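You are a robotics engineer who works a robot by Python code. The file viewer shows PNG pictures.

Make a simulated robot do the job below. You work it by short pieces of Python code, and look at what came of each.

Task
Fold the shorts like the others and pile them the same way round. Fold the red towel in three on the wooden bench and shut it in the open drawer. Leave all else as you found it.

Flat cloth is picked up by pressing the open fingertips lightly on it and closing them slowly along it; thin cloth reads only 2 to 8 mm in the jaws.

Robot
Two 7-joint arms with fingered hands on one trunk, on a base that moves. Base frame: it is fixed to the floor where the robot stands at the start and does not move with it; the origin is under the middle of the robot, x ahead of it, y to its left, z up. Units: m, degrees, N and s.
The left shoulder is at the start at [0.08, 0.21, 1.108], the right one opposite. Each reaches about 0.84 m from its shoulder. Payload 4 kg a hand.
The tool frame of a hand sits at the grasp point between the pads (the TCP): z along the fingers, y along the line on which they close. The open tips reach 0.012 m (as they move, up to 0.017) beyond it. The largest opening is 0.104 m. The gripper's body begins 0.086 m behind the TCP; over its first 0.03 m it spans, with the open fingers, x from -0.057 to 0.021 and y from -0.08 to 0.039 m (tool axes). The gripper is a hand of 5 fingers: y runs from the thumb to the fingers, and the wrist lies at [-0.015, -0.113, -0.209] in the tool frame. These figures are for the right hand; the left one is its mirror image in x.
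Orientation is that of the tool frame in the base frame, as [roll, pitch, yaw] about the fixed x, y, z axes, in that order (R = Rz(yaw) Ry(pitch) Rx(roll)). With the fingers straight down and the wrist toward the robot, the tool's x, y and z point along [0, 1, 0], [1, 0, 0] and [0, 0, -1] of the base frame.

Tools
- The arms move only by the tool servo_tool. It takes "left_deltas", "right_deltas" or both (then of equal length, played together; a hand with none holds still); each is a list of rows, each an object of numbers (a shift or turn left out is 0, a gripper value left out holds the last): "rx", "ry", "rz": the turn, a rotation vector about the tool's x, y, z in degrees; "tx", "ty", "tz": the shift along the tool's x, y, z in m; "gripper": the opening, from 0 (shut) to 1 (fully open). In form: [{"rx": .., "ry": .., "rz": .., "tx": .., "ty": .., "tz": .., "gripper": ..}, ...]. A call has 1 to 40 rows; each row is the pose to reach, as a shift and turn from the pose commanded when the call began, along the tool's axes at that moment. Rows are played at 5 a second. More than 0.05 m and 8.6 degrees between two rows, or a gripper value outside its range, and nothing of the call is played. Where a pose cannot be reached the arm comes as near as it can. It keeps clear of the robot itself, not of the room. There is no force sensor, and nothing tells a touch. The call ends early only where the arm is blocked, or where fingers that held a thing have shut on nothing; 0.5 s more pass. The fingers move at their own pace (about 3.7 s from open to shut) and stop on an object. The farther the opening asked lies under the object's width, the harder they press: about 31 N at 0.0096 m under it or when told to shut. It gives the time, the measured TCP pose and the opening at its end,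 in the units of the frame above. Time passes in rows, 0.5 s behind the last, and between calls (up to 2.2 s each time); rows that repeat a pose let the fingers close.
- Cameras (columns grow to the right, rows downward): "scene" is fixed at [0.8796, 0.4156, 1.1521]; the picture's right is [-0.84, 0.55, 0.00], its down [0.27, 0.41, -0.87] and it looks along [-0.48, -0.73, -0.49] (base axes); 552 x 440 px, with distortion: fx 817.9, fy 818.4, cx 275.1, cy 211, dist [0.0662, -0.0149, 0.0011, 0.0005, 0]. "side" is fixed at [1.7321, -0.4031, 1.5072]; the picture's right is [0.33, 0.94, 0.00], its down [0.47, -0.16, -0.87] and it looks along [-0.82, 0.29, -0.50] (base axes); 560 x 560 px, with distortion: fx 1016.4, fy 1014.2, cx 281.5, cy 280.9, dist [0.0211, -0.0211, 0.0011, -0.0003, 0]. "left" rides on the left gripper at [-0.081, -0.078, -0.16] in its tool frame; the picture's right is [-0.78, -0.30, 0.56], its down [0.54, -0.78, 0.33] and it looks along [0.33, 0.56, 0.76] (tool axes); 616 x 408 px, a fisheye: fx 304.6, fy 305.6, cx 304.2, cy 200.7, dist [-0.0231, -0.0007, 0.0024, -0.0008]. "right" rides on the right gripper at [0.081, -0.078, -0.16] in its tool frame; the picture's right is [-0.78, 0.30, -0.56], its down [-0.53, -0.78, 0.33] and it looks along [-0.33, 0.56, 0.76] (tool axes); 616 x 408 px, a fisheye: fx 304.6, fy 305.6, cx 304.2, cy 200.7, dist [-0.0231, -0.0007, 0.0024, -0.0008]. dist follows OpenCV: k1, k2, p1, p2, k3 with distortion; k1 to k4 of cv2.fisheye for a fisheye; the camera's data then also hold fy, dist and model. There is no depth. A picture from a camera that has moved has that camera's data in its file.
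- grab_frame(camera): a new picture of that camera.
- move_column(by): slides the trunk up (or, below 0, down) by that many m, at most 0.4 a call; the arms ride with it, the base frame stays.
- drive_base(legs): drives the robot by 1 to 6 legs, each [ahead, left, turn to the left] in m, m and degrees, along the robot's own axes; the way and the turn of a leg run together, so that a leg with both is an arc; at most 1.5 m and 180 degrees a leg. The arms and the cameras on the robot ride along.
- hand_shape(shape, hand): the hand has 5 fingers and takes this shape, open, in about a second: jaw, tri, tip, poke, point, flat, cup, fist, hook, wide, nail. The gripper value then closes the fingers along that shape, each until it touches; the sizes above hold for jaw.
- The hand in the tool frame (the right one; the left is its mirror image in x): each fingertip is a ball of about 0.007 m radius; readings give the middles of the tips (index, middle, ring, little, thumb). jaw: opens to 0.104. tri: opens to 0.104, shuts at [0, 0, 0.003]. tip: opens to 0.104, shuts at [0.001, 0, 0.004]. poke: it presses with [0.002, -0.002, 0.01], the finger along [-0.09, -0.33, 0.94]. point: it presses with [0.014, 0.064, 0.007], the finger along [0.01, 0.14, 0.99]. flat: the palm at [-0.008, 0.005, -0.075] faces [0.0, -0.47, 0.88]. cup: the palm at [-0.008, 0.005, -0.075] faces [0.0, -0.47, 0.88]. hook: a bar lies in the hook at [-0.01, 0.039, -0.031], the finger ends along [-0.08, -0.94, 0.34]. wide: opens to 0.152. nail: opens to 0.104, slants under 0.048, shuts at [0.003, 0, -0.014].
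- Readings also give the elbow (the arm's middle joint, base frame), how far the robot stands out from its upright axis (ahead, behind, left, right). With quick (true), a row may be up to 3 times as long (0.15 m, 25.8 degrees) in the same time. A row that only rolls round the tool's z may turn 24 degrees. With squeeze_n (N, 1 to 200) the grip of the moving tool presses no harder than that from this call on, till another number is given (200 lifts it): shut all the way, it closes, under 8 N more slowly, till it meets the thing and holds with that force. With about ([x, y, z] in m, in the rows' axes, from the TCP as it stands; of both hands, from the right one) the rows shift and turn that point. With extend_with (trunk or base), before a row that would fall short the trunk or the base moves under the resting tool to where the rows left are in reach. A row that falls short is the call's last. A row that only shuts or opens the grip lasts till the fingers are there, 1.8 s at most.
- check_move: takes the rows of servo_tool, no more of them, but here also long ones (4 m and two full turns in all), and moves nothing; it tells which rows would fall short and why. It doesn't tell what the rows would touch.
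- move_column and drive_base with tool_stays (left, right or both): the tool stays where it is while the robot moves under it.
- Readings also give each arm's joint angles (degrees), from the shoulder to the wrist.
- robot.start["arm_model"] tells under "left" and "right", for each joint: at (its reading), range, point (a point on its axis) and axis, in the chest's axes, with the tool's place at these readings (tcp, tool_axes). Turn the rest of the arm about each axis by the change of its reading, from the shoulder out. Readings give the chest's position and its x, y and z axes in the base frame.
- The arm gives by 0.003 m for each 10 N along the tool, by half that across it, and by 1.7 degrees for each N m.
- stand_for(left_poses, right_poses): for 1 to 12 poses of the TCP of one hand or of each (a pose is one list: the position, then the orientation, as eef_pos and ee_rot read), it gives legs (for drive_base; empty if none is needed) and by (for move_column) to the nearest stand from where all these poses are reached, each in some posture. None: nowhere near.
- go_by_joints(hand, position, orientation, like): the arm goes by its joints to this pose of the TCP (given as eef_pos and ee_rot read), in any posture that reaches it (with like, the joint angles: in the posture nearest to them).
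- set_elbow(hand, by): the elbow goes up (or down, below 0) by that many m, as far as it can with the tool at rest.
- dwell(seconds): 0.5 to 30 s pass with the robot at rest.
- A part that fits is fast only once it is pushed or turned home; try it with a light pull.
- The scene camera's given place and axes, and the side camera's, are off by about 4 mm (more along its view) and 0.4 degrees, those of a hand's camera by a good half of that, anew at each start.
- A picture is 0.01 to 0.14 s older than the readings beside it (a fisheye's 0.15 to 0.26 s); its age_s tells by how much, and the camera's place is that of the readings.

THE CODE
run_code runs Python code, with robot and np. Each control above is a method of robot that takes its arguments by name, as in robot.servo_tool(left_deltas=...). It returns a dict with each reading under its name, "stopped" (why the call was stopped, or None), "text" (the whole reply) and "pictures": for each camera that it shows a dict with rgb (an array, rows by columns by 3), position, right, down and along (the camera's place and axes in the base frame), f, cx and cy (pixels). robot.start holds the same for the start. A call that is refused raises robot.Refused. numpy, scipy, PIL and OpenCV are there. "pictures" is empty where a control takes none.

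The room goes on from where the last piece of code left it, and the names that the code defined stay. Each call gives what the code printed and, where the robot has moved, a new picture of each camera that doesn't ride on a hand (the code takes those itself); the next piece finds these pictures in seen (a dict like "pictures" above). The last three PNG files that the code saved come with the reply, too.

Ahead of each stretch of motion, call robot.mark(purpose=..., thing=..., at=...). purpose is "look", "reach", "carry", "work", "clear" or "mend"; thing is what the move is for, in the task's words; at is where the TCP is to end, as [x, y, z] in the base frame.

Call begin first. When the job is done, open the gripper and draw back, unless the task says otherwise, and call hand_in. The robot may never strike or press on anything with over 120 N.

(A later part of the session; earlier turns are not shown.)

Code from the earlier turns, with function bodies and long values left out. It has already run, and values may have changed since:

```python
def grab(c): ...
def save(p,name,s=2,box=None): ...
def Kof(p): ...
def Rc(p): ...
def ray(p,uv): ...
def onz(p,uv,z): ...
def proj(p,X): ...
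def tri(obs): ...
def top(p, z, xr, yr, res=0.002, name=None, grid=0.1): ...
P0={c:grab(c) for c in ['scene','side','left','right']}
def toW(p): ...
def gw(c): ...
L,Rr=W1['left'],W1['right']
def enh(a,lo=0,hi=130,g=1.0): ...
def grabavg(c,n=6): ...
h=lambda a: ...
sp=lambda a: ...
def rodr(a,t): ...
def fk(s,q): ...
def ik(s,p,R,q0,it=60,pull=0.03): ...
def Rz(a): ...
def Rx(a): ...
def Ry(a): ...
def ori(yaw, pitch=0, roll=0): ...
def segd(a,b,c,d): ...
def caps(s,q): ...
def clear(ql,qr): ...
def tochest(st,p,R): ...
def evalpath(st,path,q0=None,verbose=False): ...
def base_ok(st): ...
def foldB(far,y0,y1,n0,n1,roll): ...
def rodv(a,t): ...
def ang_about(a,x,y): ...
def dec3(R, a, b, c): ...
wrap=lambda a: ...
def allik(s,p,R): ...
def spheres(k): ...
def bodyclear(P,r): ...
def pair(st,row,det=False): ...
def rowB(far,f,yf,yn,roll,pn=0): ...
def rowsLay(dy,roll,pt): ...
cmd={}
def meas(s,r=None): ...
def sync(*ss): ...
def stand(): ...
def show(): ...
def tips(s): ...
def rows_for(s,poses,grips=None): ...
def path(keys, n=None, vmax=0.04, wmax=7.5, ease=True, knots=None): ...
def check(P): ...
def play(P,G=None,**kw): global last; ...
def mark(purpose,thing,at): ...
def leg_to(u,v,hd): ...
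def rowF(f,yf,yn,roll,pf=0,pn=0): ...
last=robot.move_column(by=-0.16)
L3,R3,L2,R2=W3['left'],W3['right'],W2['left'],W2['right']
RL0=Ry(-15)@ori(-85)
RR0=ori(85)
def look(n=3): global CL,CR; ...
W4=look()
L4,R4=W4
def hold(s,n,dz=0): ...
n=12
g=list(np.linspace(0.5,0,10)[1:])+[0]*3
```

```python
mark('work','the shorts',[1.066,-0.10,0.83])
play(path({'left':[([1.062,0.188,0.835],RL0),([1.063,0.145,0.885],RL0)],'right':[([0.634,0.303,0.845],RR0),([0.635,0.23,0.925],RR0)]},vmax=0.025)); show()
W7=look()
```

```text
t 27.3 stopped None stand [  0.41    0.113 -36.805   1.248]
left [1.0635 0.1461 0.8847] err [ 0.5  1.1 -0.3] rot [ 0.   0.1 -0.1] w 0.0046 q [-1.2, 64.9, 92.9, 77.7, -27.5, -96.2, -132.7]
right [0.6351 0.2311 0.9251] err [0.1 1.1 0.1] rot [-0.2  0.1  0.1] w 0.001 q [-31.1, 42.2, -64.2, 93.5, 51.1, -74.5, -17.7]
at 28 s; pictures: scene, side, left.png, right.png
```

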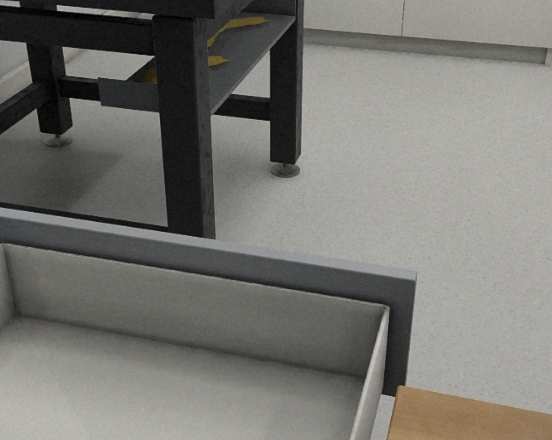

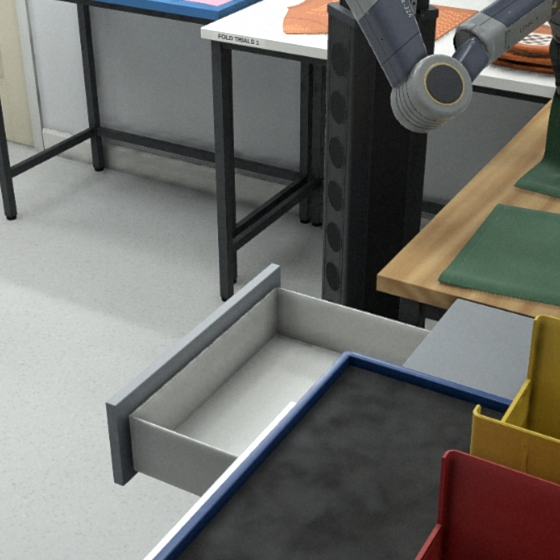

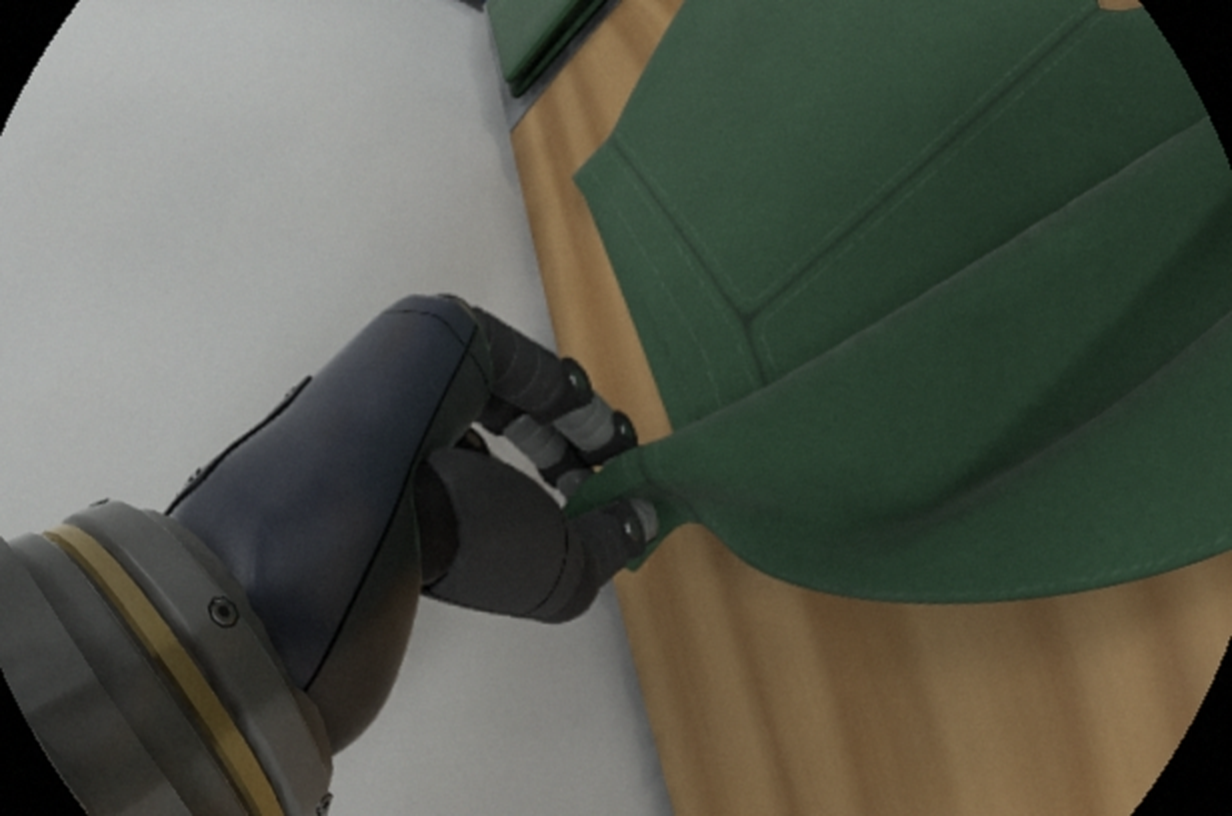

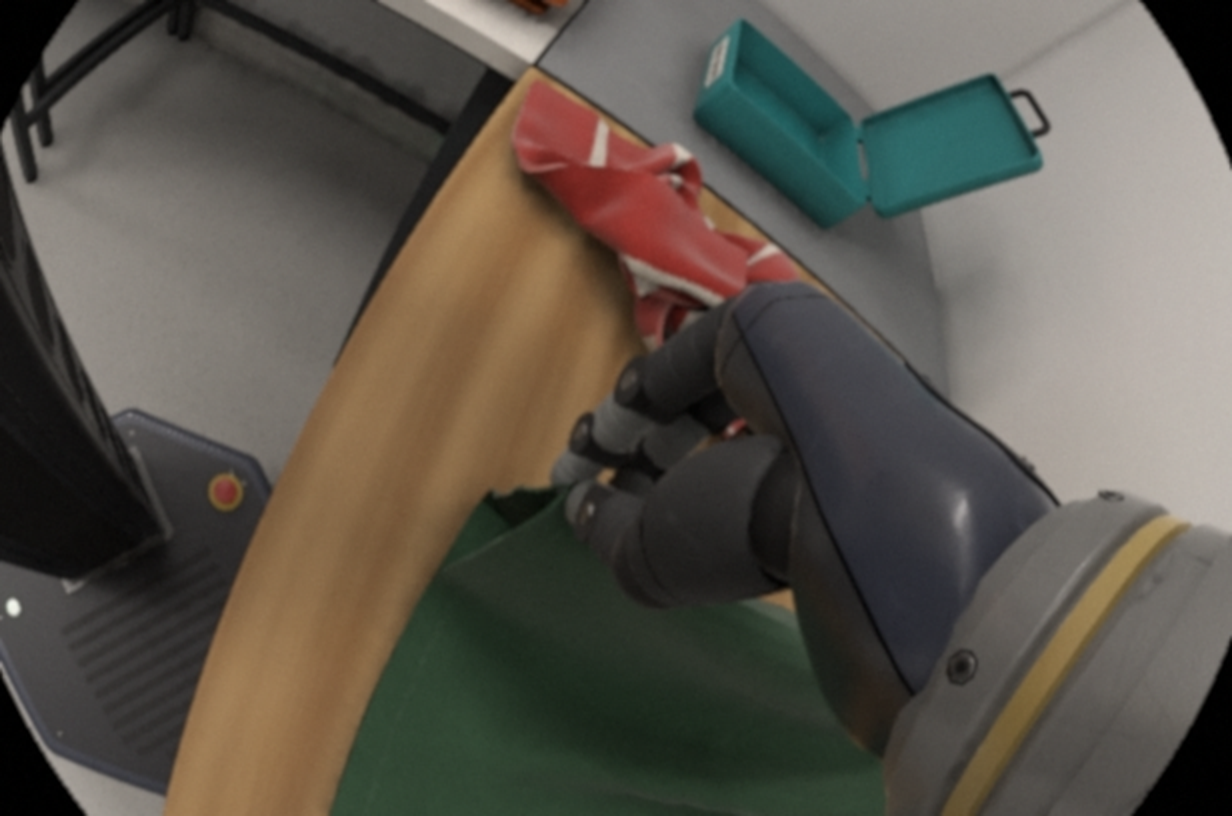

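```python
L7,R7=W7; S7=toW(seen['side'])
print(onz(L7,h([(748,318),(1098,8),(574,177)]),0.806).round(4))
print(onz(S7,[(439,277),(498,205),(514,186)],0.811).round(4))
print(onz(toW(P0['side']),[(428,278),(494,205),(510,188)],0.811).round(4))
save(enh(R7['rgb'],0,120),'a.png',5,(160,190,400,408))
save(enh(L7['rgb'],0,120),'b.png',3,(250,0,616,330))
```

```text
[[ 1.0287  0.0595  0.806 ]
 [ 0.8065  0.054   0.806 ]
 [ 1.0981 -0.1331  0.806 ]]
[[ 0.6218 -0.2626  0.811 ]
 [ 0.6141  0.0017  0.811 ]
 [ 0.6123  0.0849  0.811 ]]
[[ 0.6097 -0.2728  0.811 ]
 [ 0.6086 -0.0014  0.811 ]
 [ 0.6092  0.074   0.811 ]]
at 28 s; pictures: a.png, b.png
```

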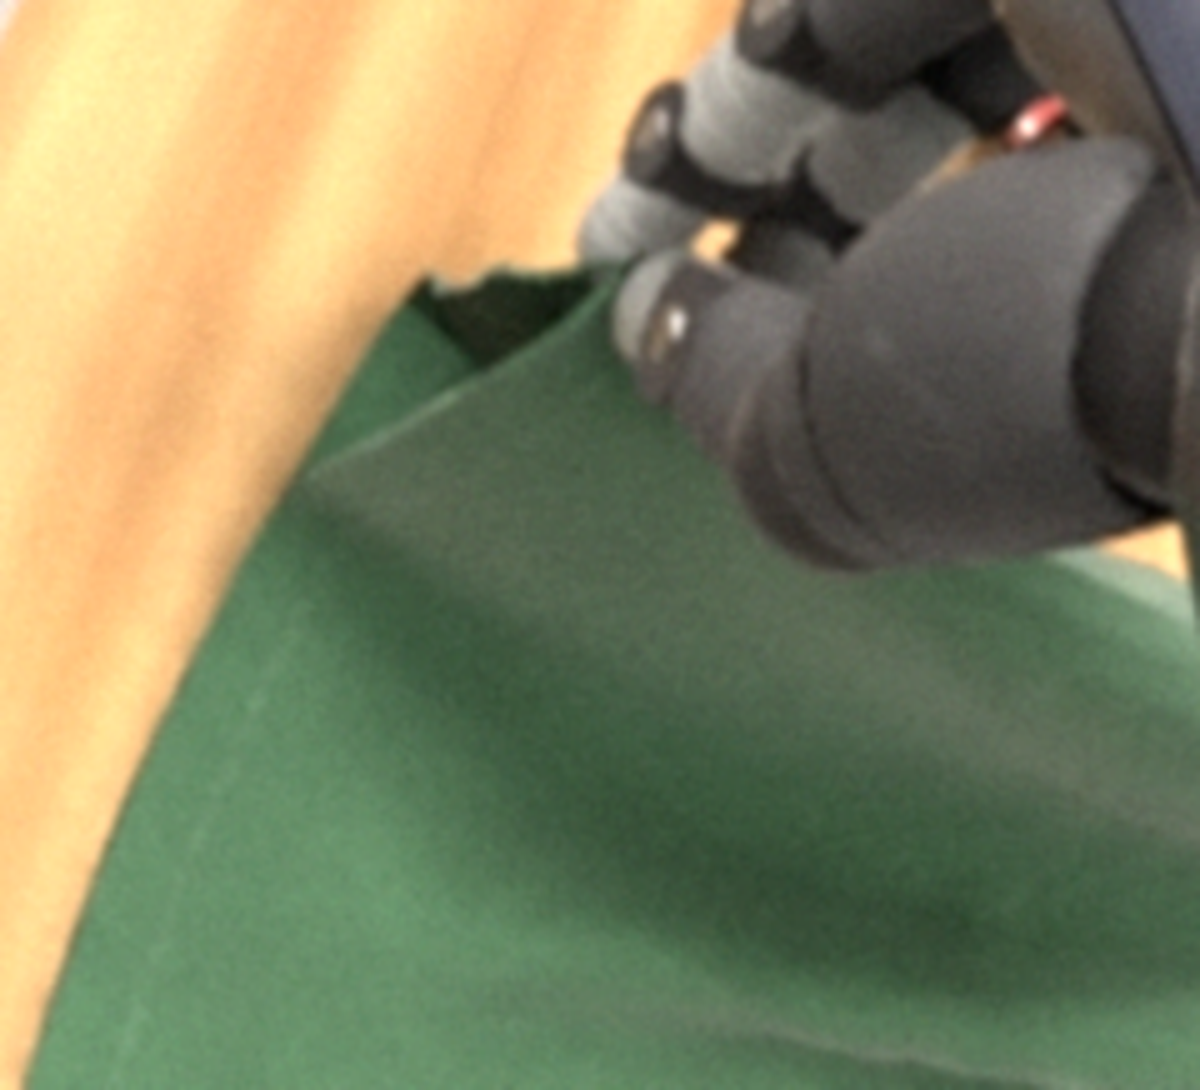

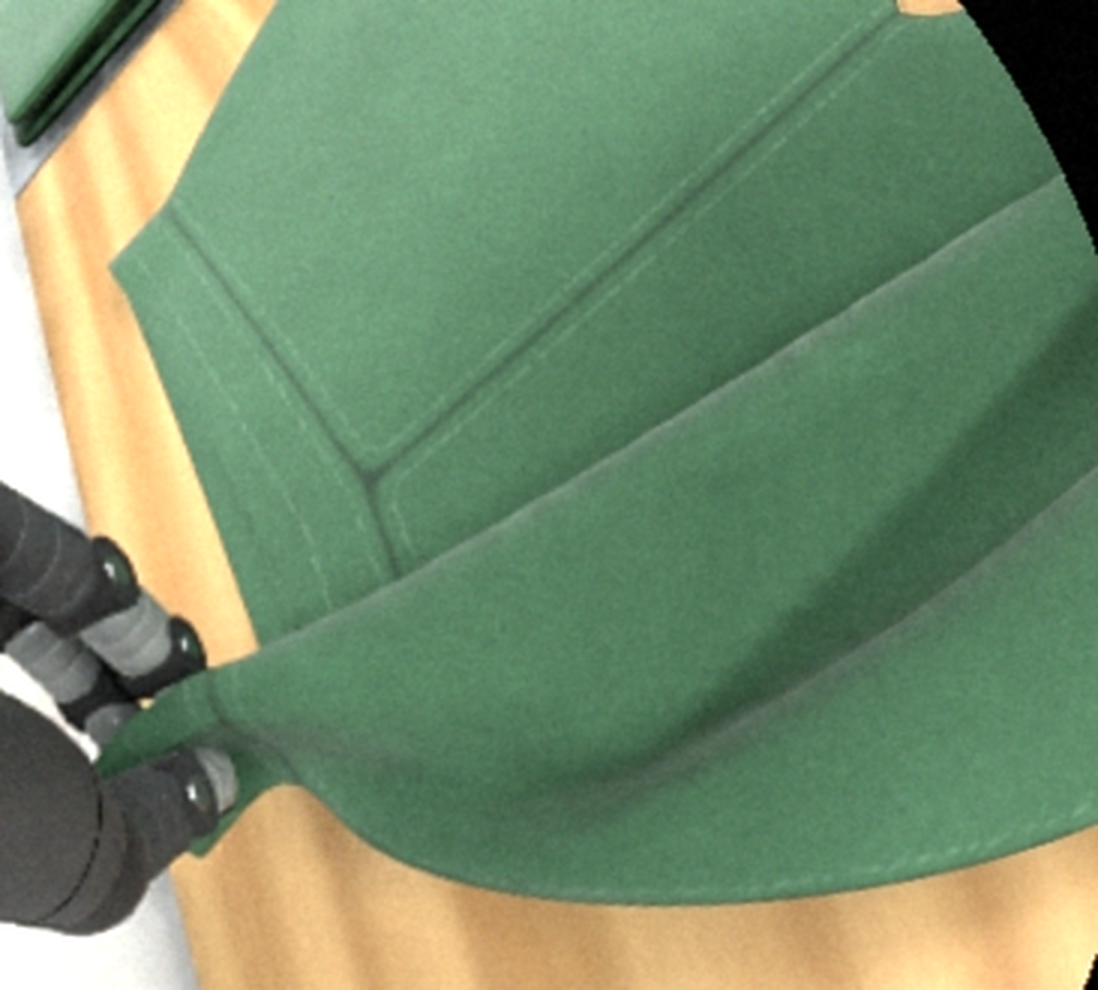

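```python
P=path({'left':[([1.066,0.06,0.935],RL0),([1.068,-0.015,0.895],RL0),([1.069,-0.07,0.84],RL0)],
        'right':[([0.638,0.05,1.03],RR0),([0.644,-0.10,0.965],ori(85,5)),([0.648,-0.205,0.845],ori(85,10))]},vmax=0.028)
print(len(P['left'])); r=check(P)
play(P); show()
W8=look()
```

```text
21
every row is in reach
left fingertips at the last pose, as now bent (base frame): [[0.857, 0.634, 0.833], [0.869, 0.647, 0.839], [0.876, 0.664, 0.846], [0.885, 0.671, 0.862], [0.849, 0.648, 0.837]]
right fingertips at the last pose, as now bent (base frame): [[0.611, 0.273, 0.842], [0.627, 0.284, 0.842], [0.644, 0.289, 0.844], [0.657, 0.298, 0.857], [0.623, 0.272, 0.846]]
t 33.4 stopped None stand [  0.41    0.113 -36.805   1.247]
left [ 1.0685 -0.0694  0.8389] err [-0.5  0.6 -1.1] rot [ 0.   0.1 -0.1] w 0.0023 q [-20.1, 65.0, 95.3, 60.1, -27.3, -67.3, -112.4]
right [ 0.6483 -0.2043  0.8452] err [0.3 0.7 0.2] rot [-0.1  0.2  0.2] w 0.001 q [43.4, 36.3, -66.8, 77.3, 79.7, -100.5, -95.8]
at 34 s; pictures: scene, side, left.png, right.png
```

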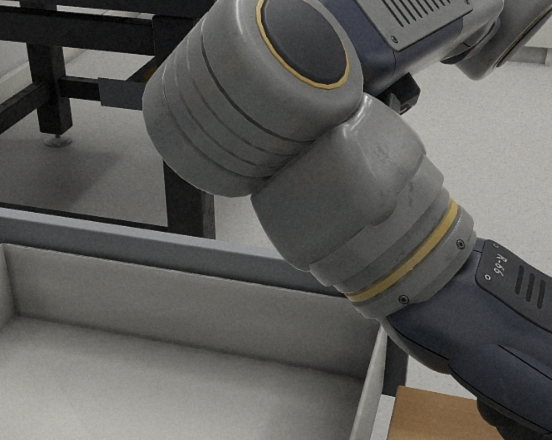

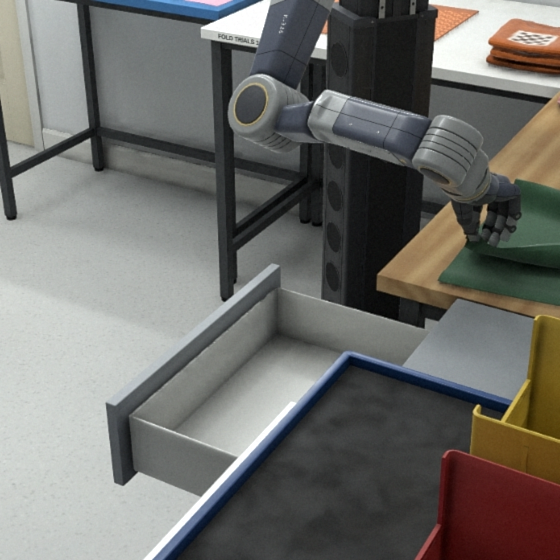

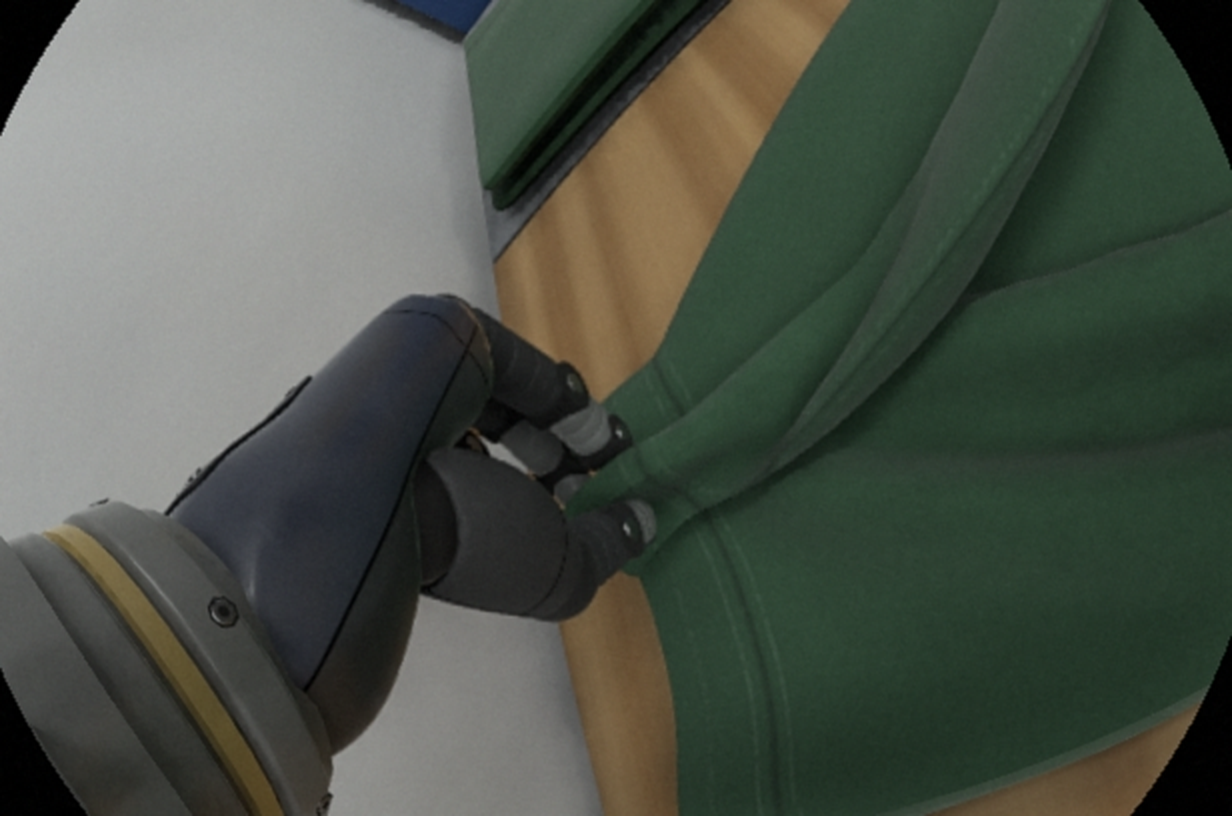

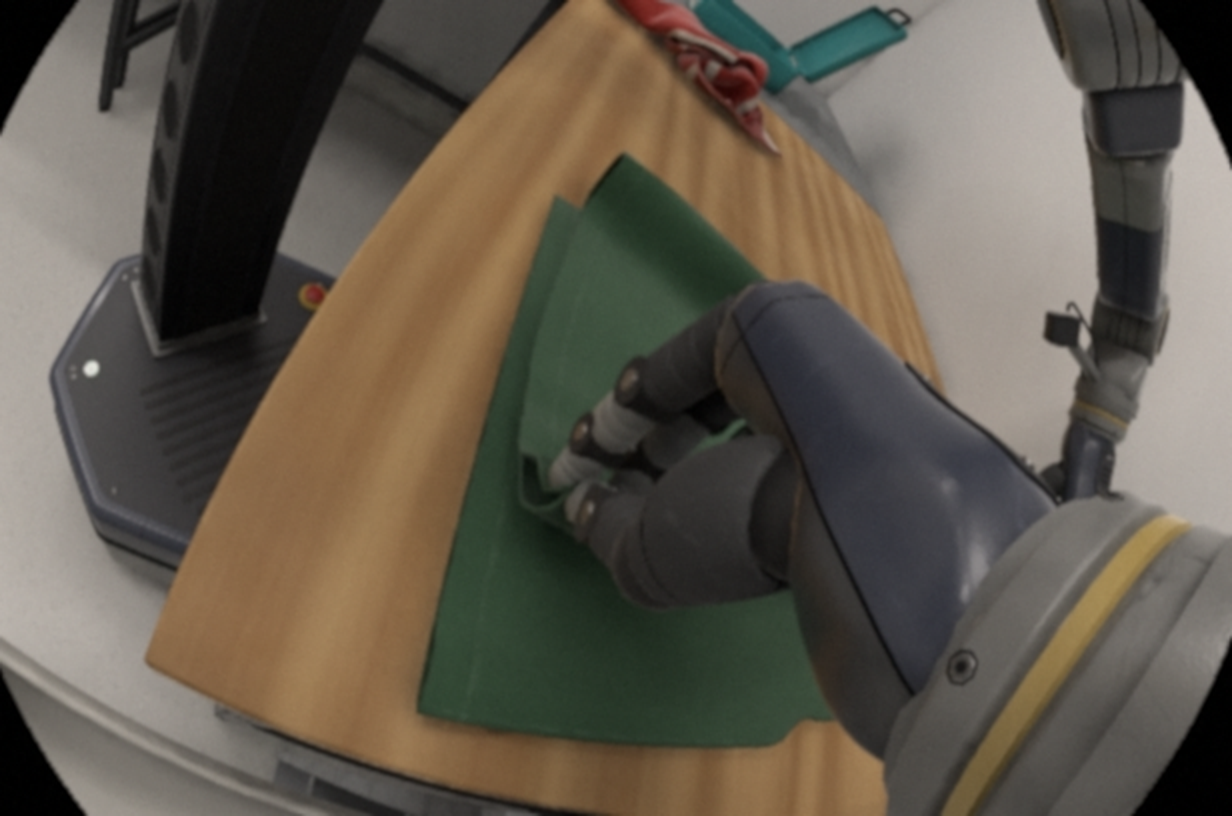

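```python
L8,R8=W8; S8=grabavg('side',4)
top(dict(L8,rgb=enh(L8['rgb'],0,130)),0.815,(0.7,1.16),(-0.32,0.15),0.0006,'a.png',0.05)
top(dict(R8,rgb=enh(R8['rgb'],0,150)),0.812,(0.52,1.0),(-0.32,0.2),0.0006,'b.png',0.05)
save(enh(S8['rgb'],0,170),'c.png',8,(425,160,560,310))
```

```text
at 34 s; pictures: a.png, b.png, c.png
```

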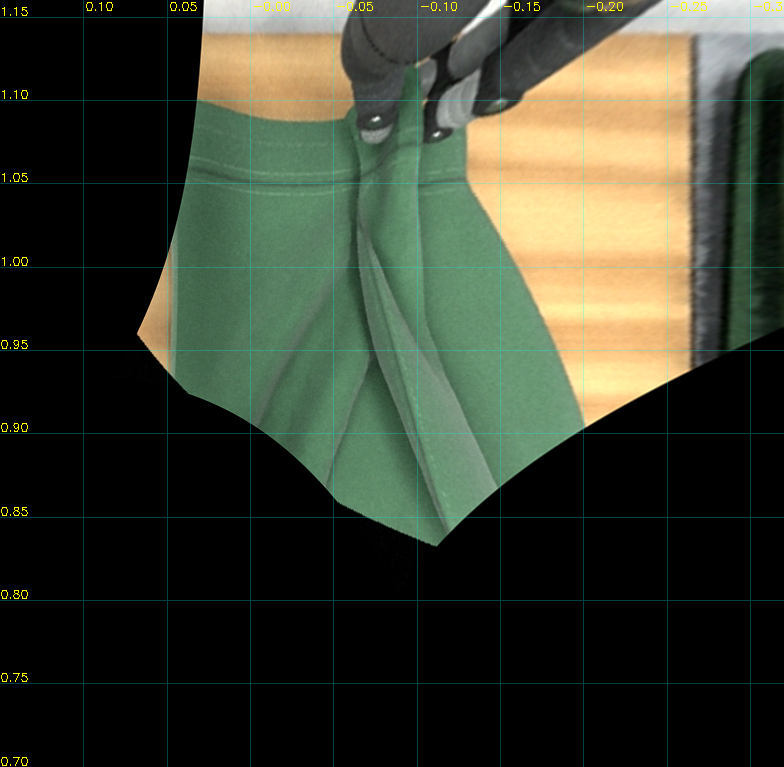

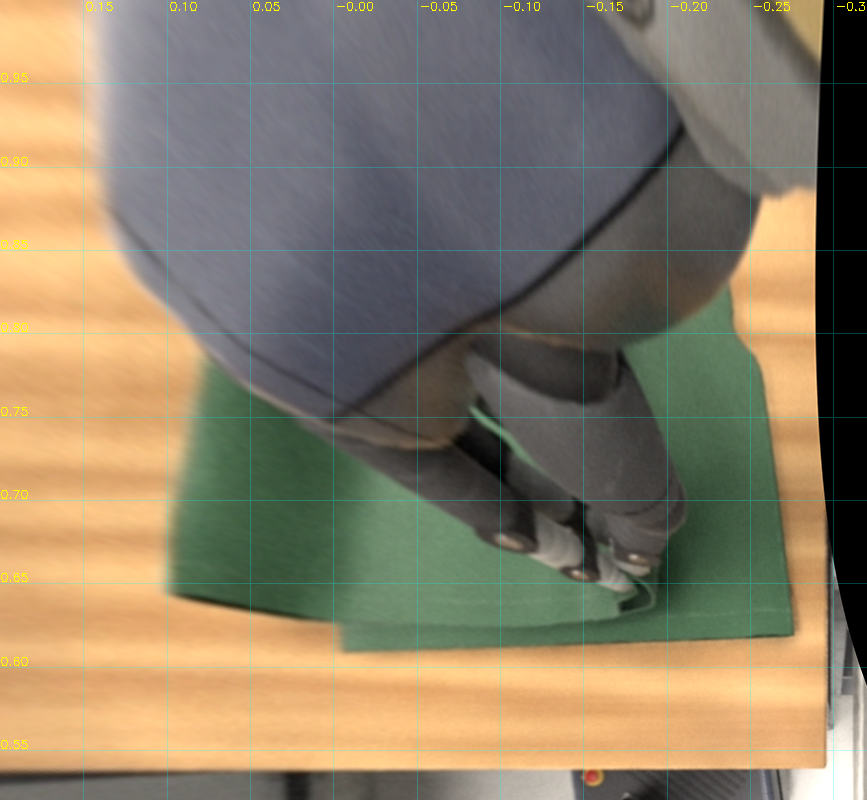

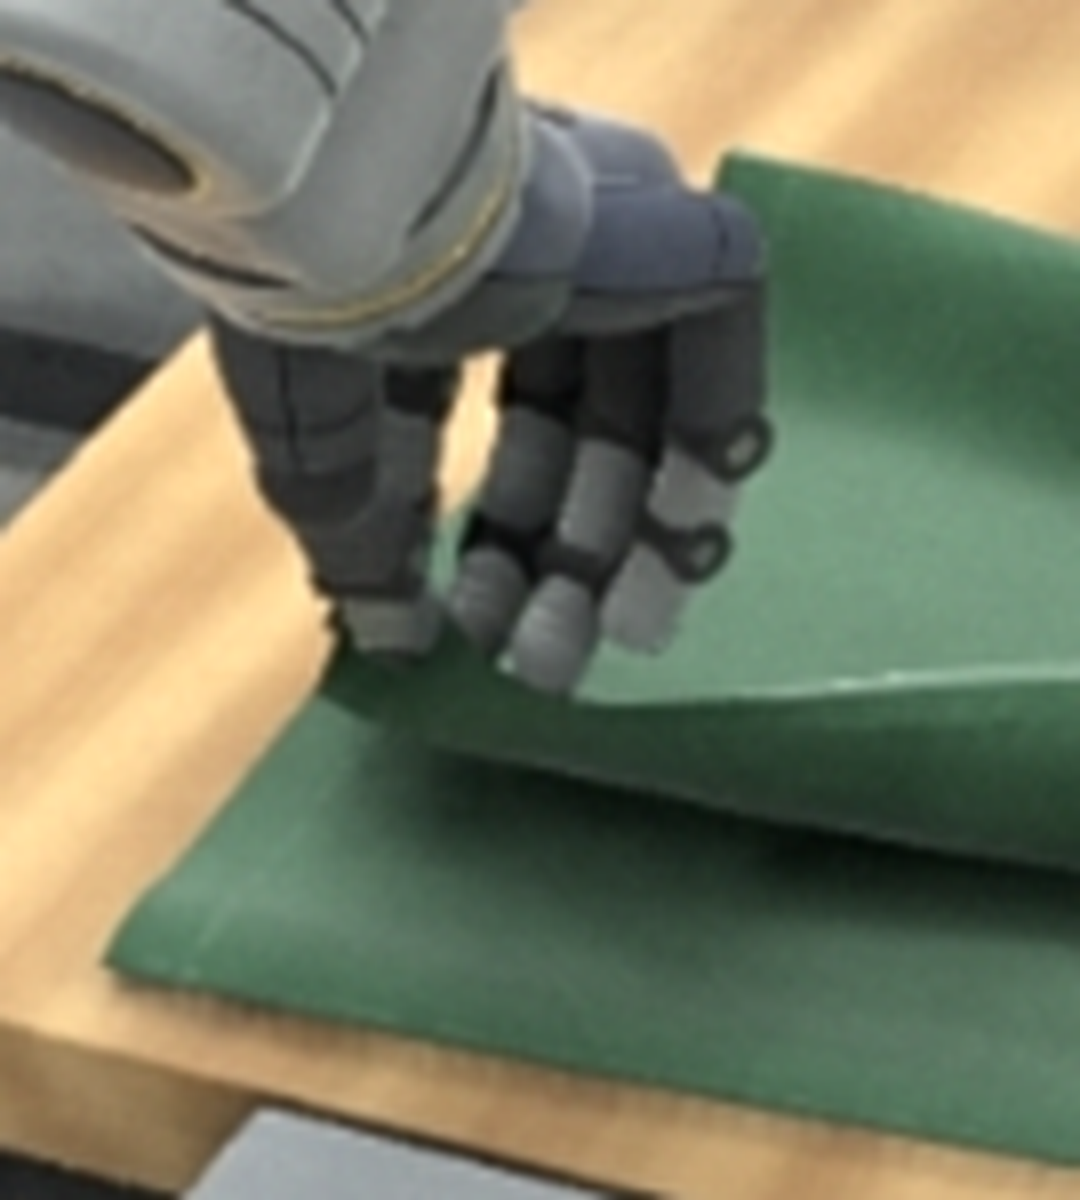

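```python
print(tri([(R8,h((625,153))),(S8,(425+728/8-.44,160+152/8-.44))]))
print(tri([(R8,h((419,711))),(S8,(425+105/8-.44,160+965/8-.44))]))
print(onz(R8,h([(555,196)]),0.808))
print(tips('right'))
save(enh(R8['rgb'],0,150),'a.png',5,(220,60,420,290))
```

```text
(array([0.6295, 0.0268, 0.8474]), [0.003, 0.003])
(array([ 0.6223, -0.2742,  0.811 ]), [0.0023, 0.0023])
[[ 6.10208283e-01 -1.47411201e-04  8.08000000e-01]]
[[ 0.641  -0.1935  0.8426]
 [ 0.6593 -0.1959  0.8425]
 [ 0.6768 -0.204   0.8451]
 [ 0.6914 -0.2053  0.8575]
 [ 0.6484 -0.2032  0.8461]]
at 34 s; pictures: a.png
```

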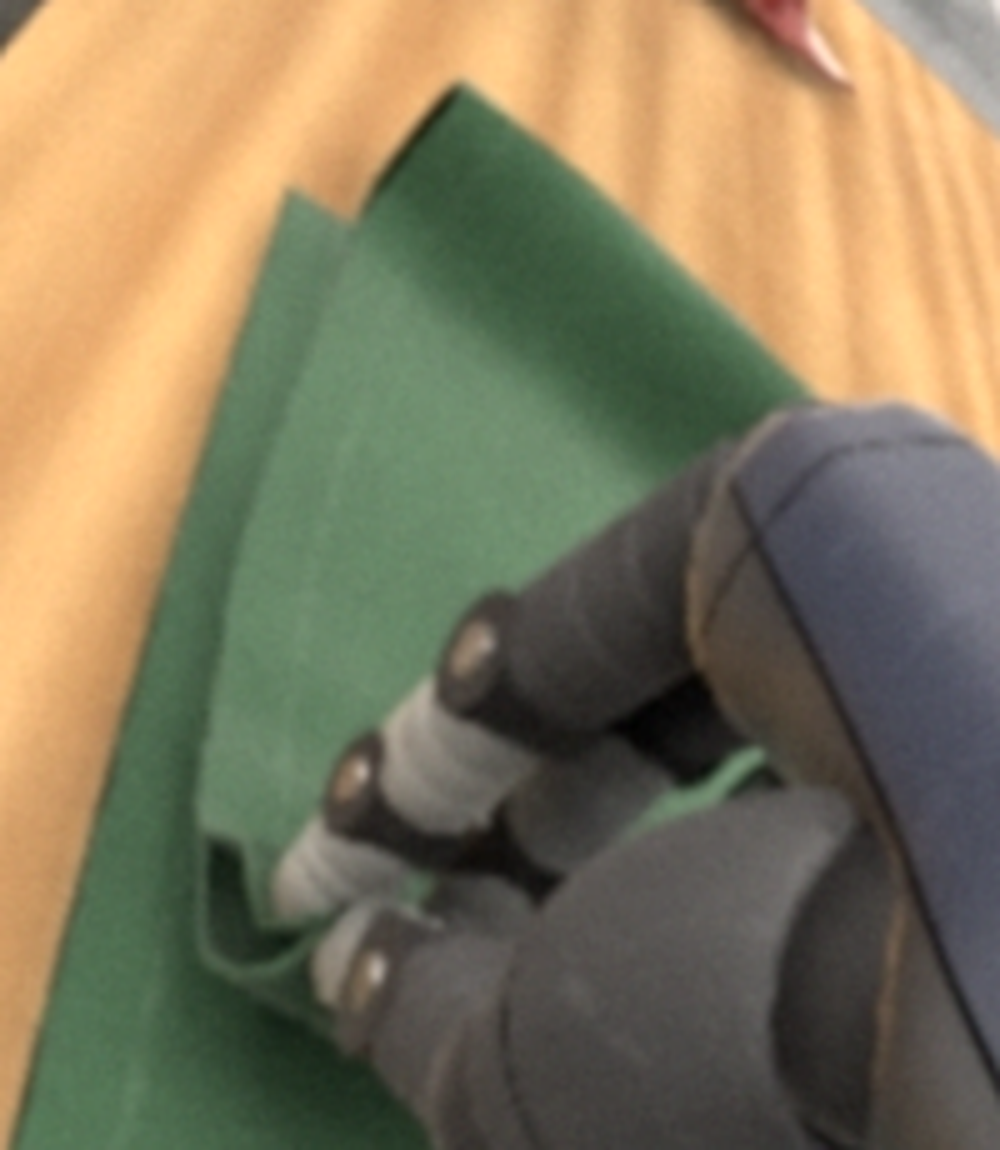

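```python
play(path({'left':[([1.069,-0.072,0.835],RL0)],'right':[([0.636,-0.235,0.838],ori(85,10))]},n=4))
mark('clear','the shorts',[1.05,-0.10,0.92])
P=path({'left':[([1.069,-0.09,0.836],RL0)],'right':[([0.636,-0.252,0.84],ori(85,5))]},n=7,ease=False)
play(P,{s:np.linspace(0,0.5,8)[1:] for s in P}); show()
W9=look()
```

```text
t 36.6 stopped None stand [  0.41    0.113 -36.805   1.248]
left [ 1.0694 -0.0894  0.835 ] err [ 0.4  0.6 -1. ] rot [ 0.   0.  -0.1] w 0.0495 q [-20.3, 64.8, 94.6, 56.5, -27.6, -64.2, -109.9]
right [ 0.6363 -0.2509  0.8401] err [0.3 1.1 0.1] rot [ 0.2  0.1 -0.1] w 0.0495 q [46.5, 39.6, -67.7, 75.2, 77.6, -101.4, -99.5]
at 37 s; pictures: scene, side, left.png, right.png
```

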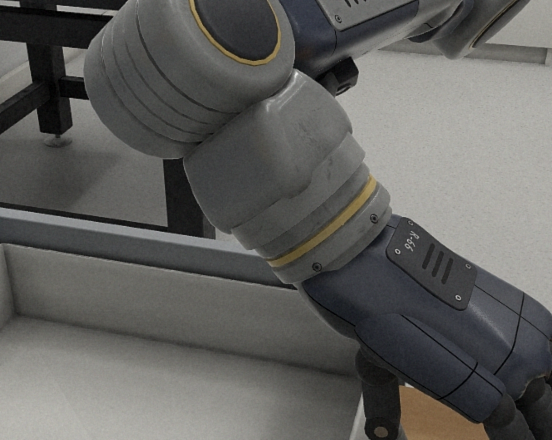

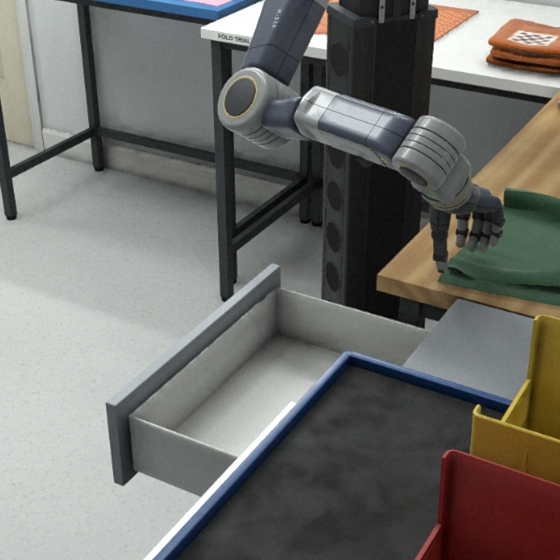

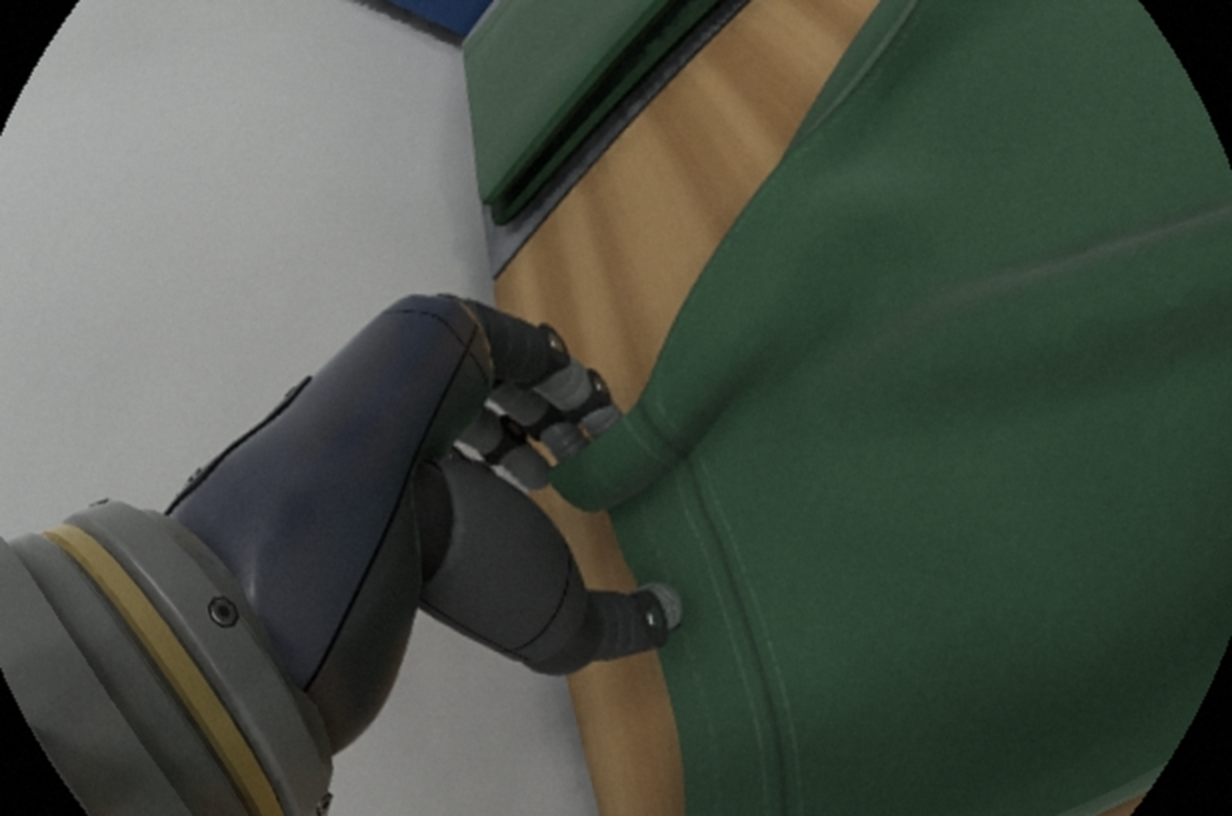

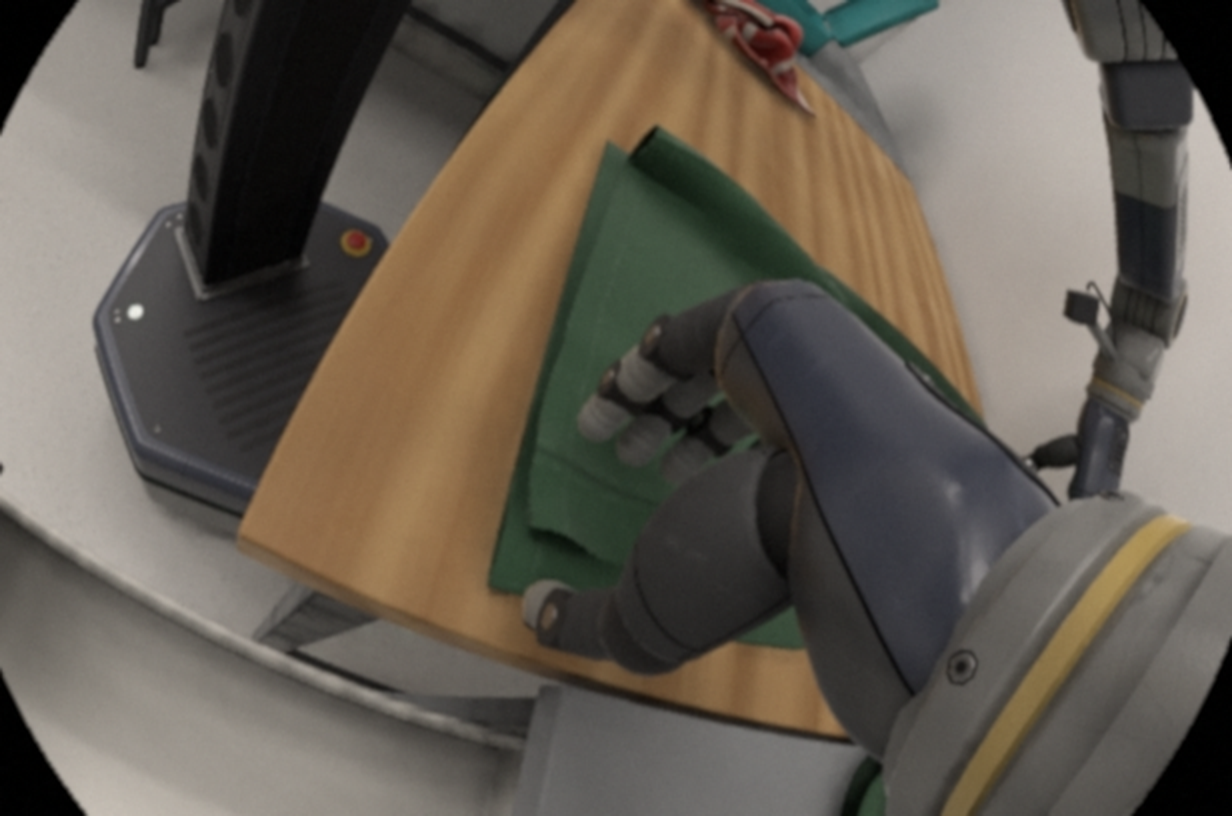

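```python
P=path({'left':[([1.06,-0.125,0.86],RL0),([0.98,-0.07,0.97],ori(-50)),([0.84,0.03,1.0],ori(-5))],
        'right':[([0.636,-0.265,0.88],ori(80,3)),([0.68,-0.28,0.97],ori(45)),([0.76,-0.29,1.0],ori(-5))]})
r=check(P); print(len(P['left']))
play(P); show()
W10=look()
```

```text
every row is in reach
left fingertips at the last pose, as now bent (base frame): [[0.645, 0.588, 0.995], [0.635, 0.602, 0.995], [0.625, 0.615, 0.999], [0.618, 0.629, 1.011], [0.587, 0.554, 0.996]]
right fingertips at the last pose, as now bent (base frame): [[0.787, 0.304, 0.996], [0.797, 0.29, 0.996], [0.808, 0.277, 1.0], [0.818, 0.265, 1.012], [0.736, 0.259, 0.997]]
15
t 40.1 stopped None stand [  0.41    0.113 -36.805   1.246]
left [0.84   0.0302 0.9996] err [-0.   0.2 -0.4] rot [-0. -0. -0.] w 0.0498 q [-82.1, 88.2, 99.9, 130.0, -68.7, -48.5, -22.4]
right [ 0.7602 -0.2893  0.9998] err [ 0.2  0.7 -0.2] rot [ 0.1  0.3 -0.1] w 0.0498 q [34.8, 47.9, -55.1, 100.7, 42.2, -86.2, 5.9]
at 40 s; pictures: scene, side, left.png, right.png
```

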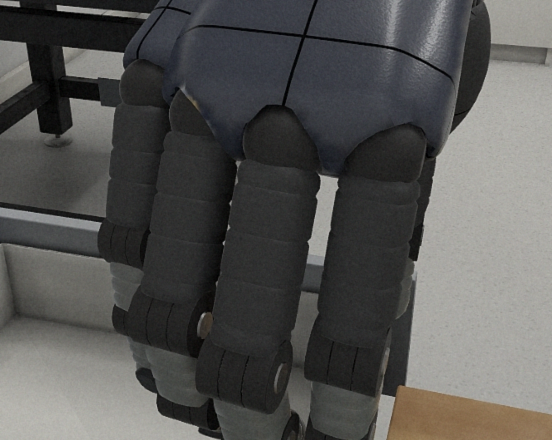

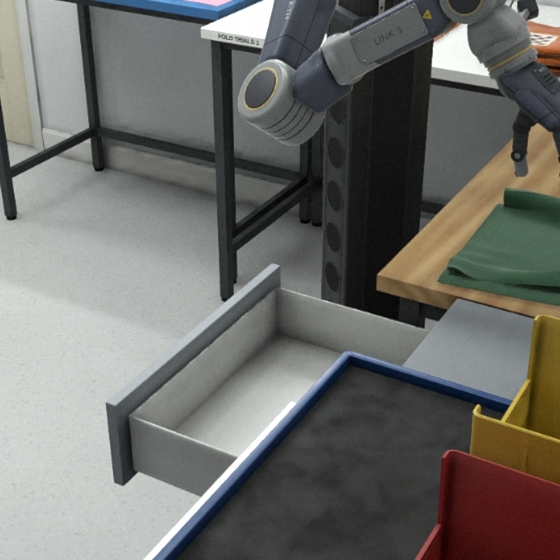

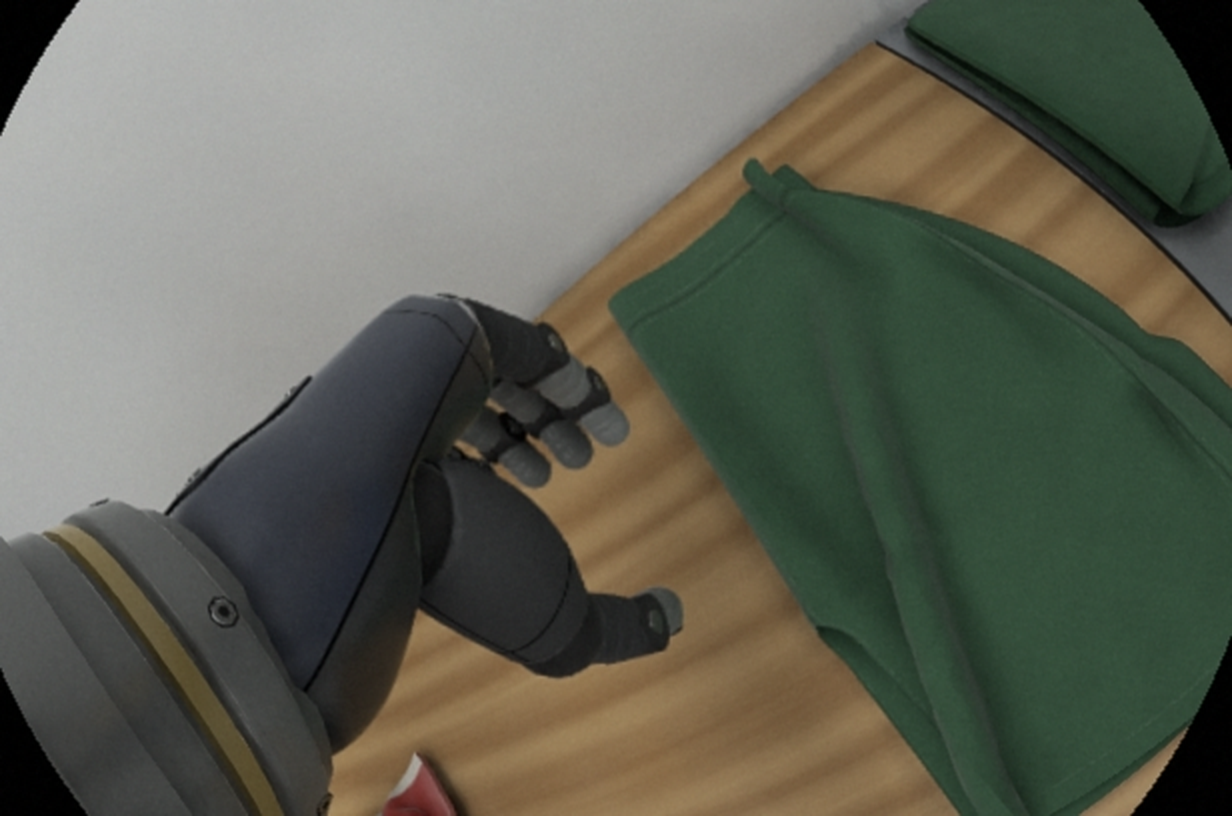

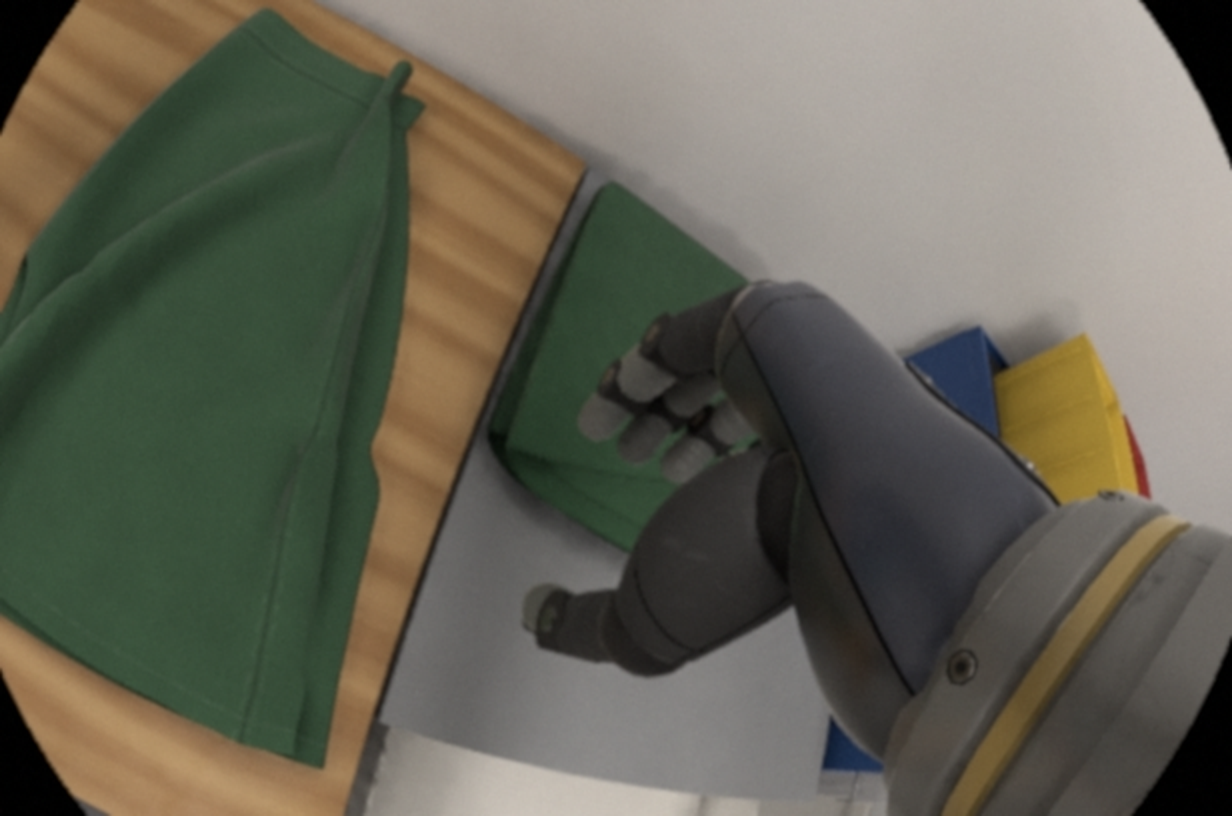

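```python
L10,R10=grabavg('left',8),grabavg('right',8); S10=grabavg('side',6)
top(dict(L10,rgb=enh(L10['rgb'],20,110)),0.815,(0.57,1.16),(-0.32,0.15),0.0006,'a.png',0.05)
top(dict(R10,rgb=enh(R10['rgb'],20,120)),0.815,(0.57,1.16),(-0.32,0.15),0.0006,'b.png',0.05)
save(enh(S10['rgb'],0,170),'c.png',8,(425,160,560,310))
```

```text
at 40 s; pictures: a.png, b.png, c.png
```

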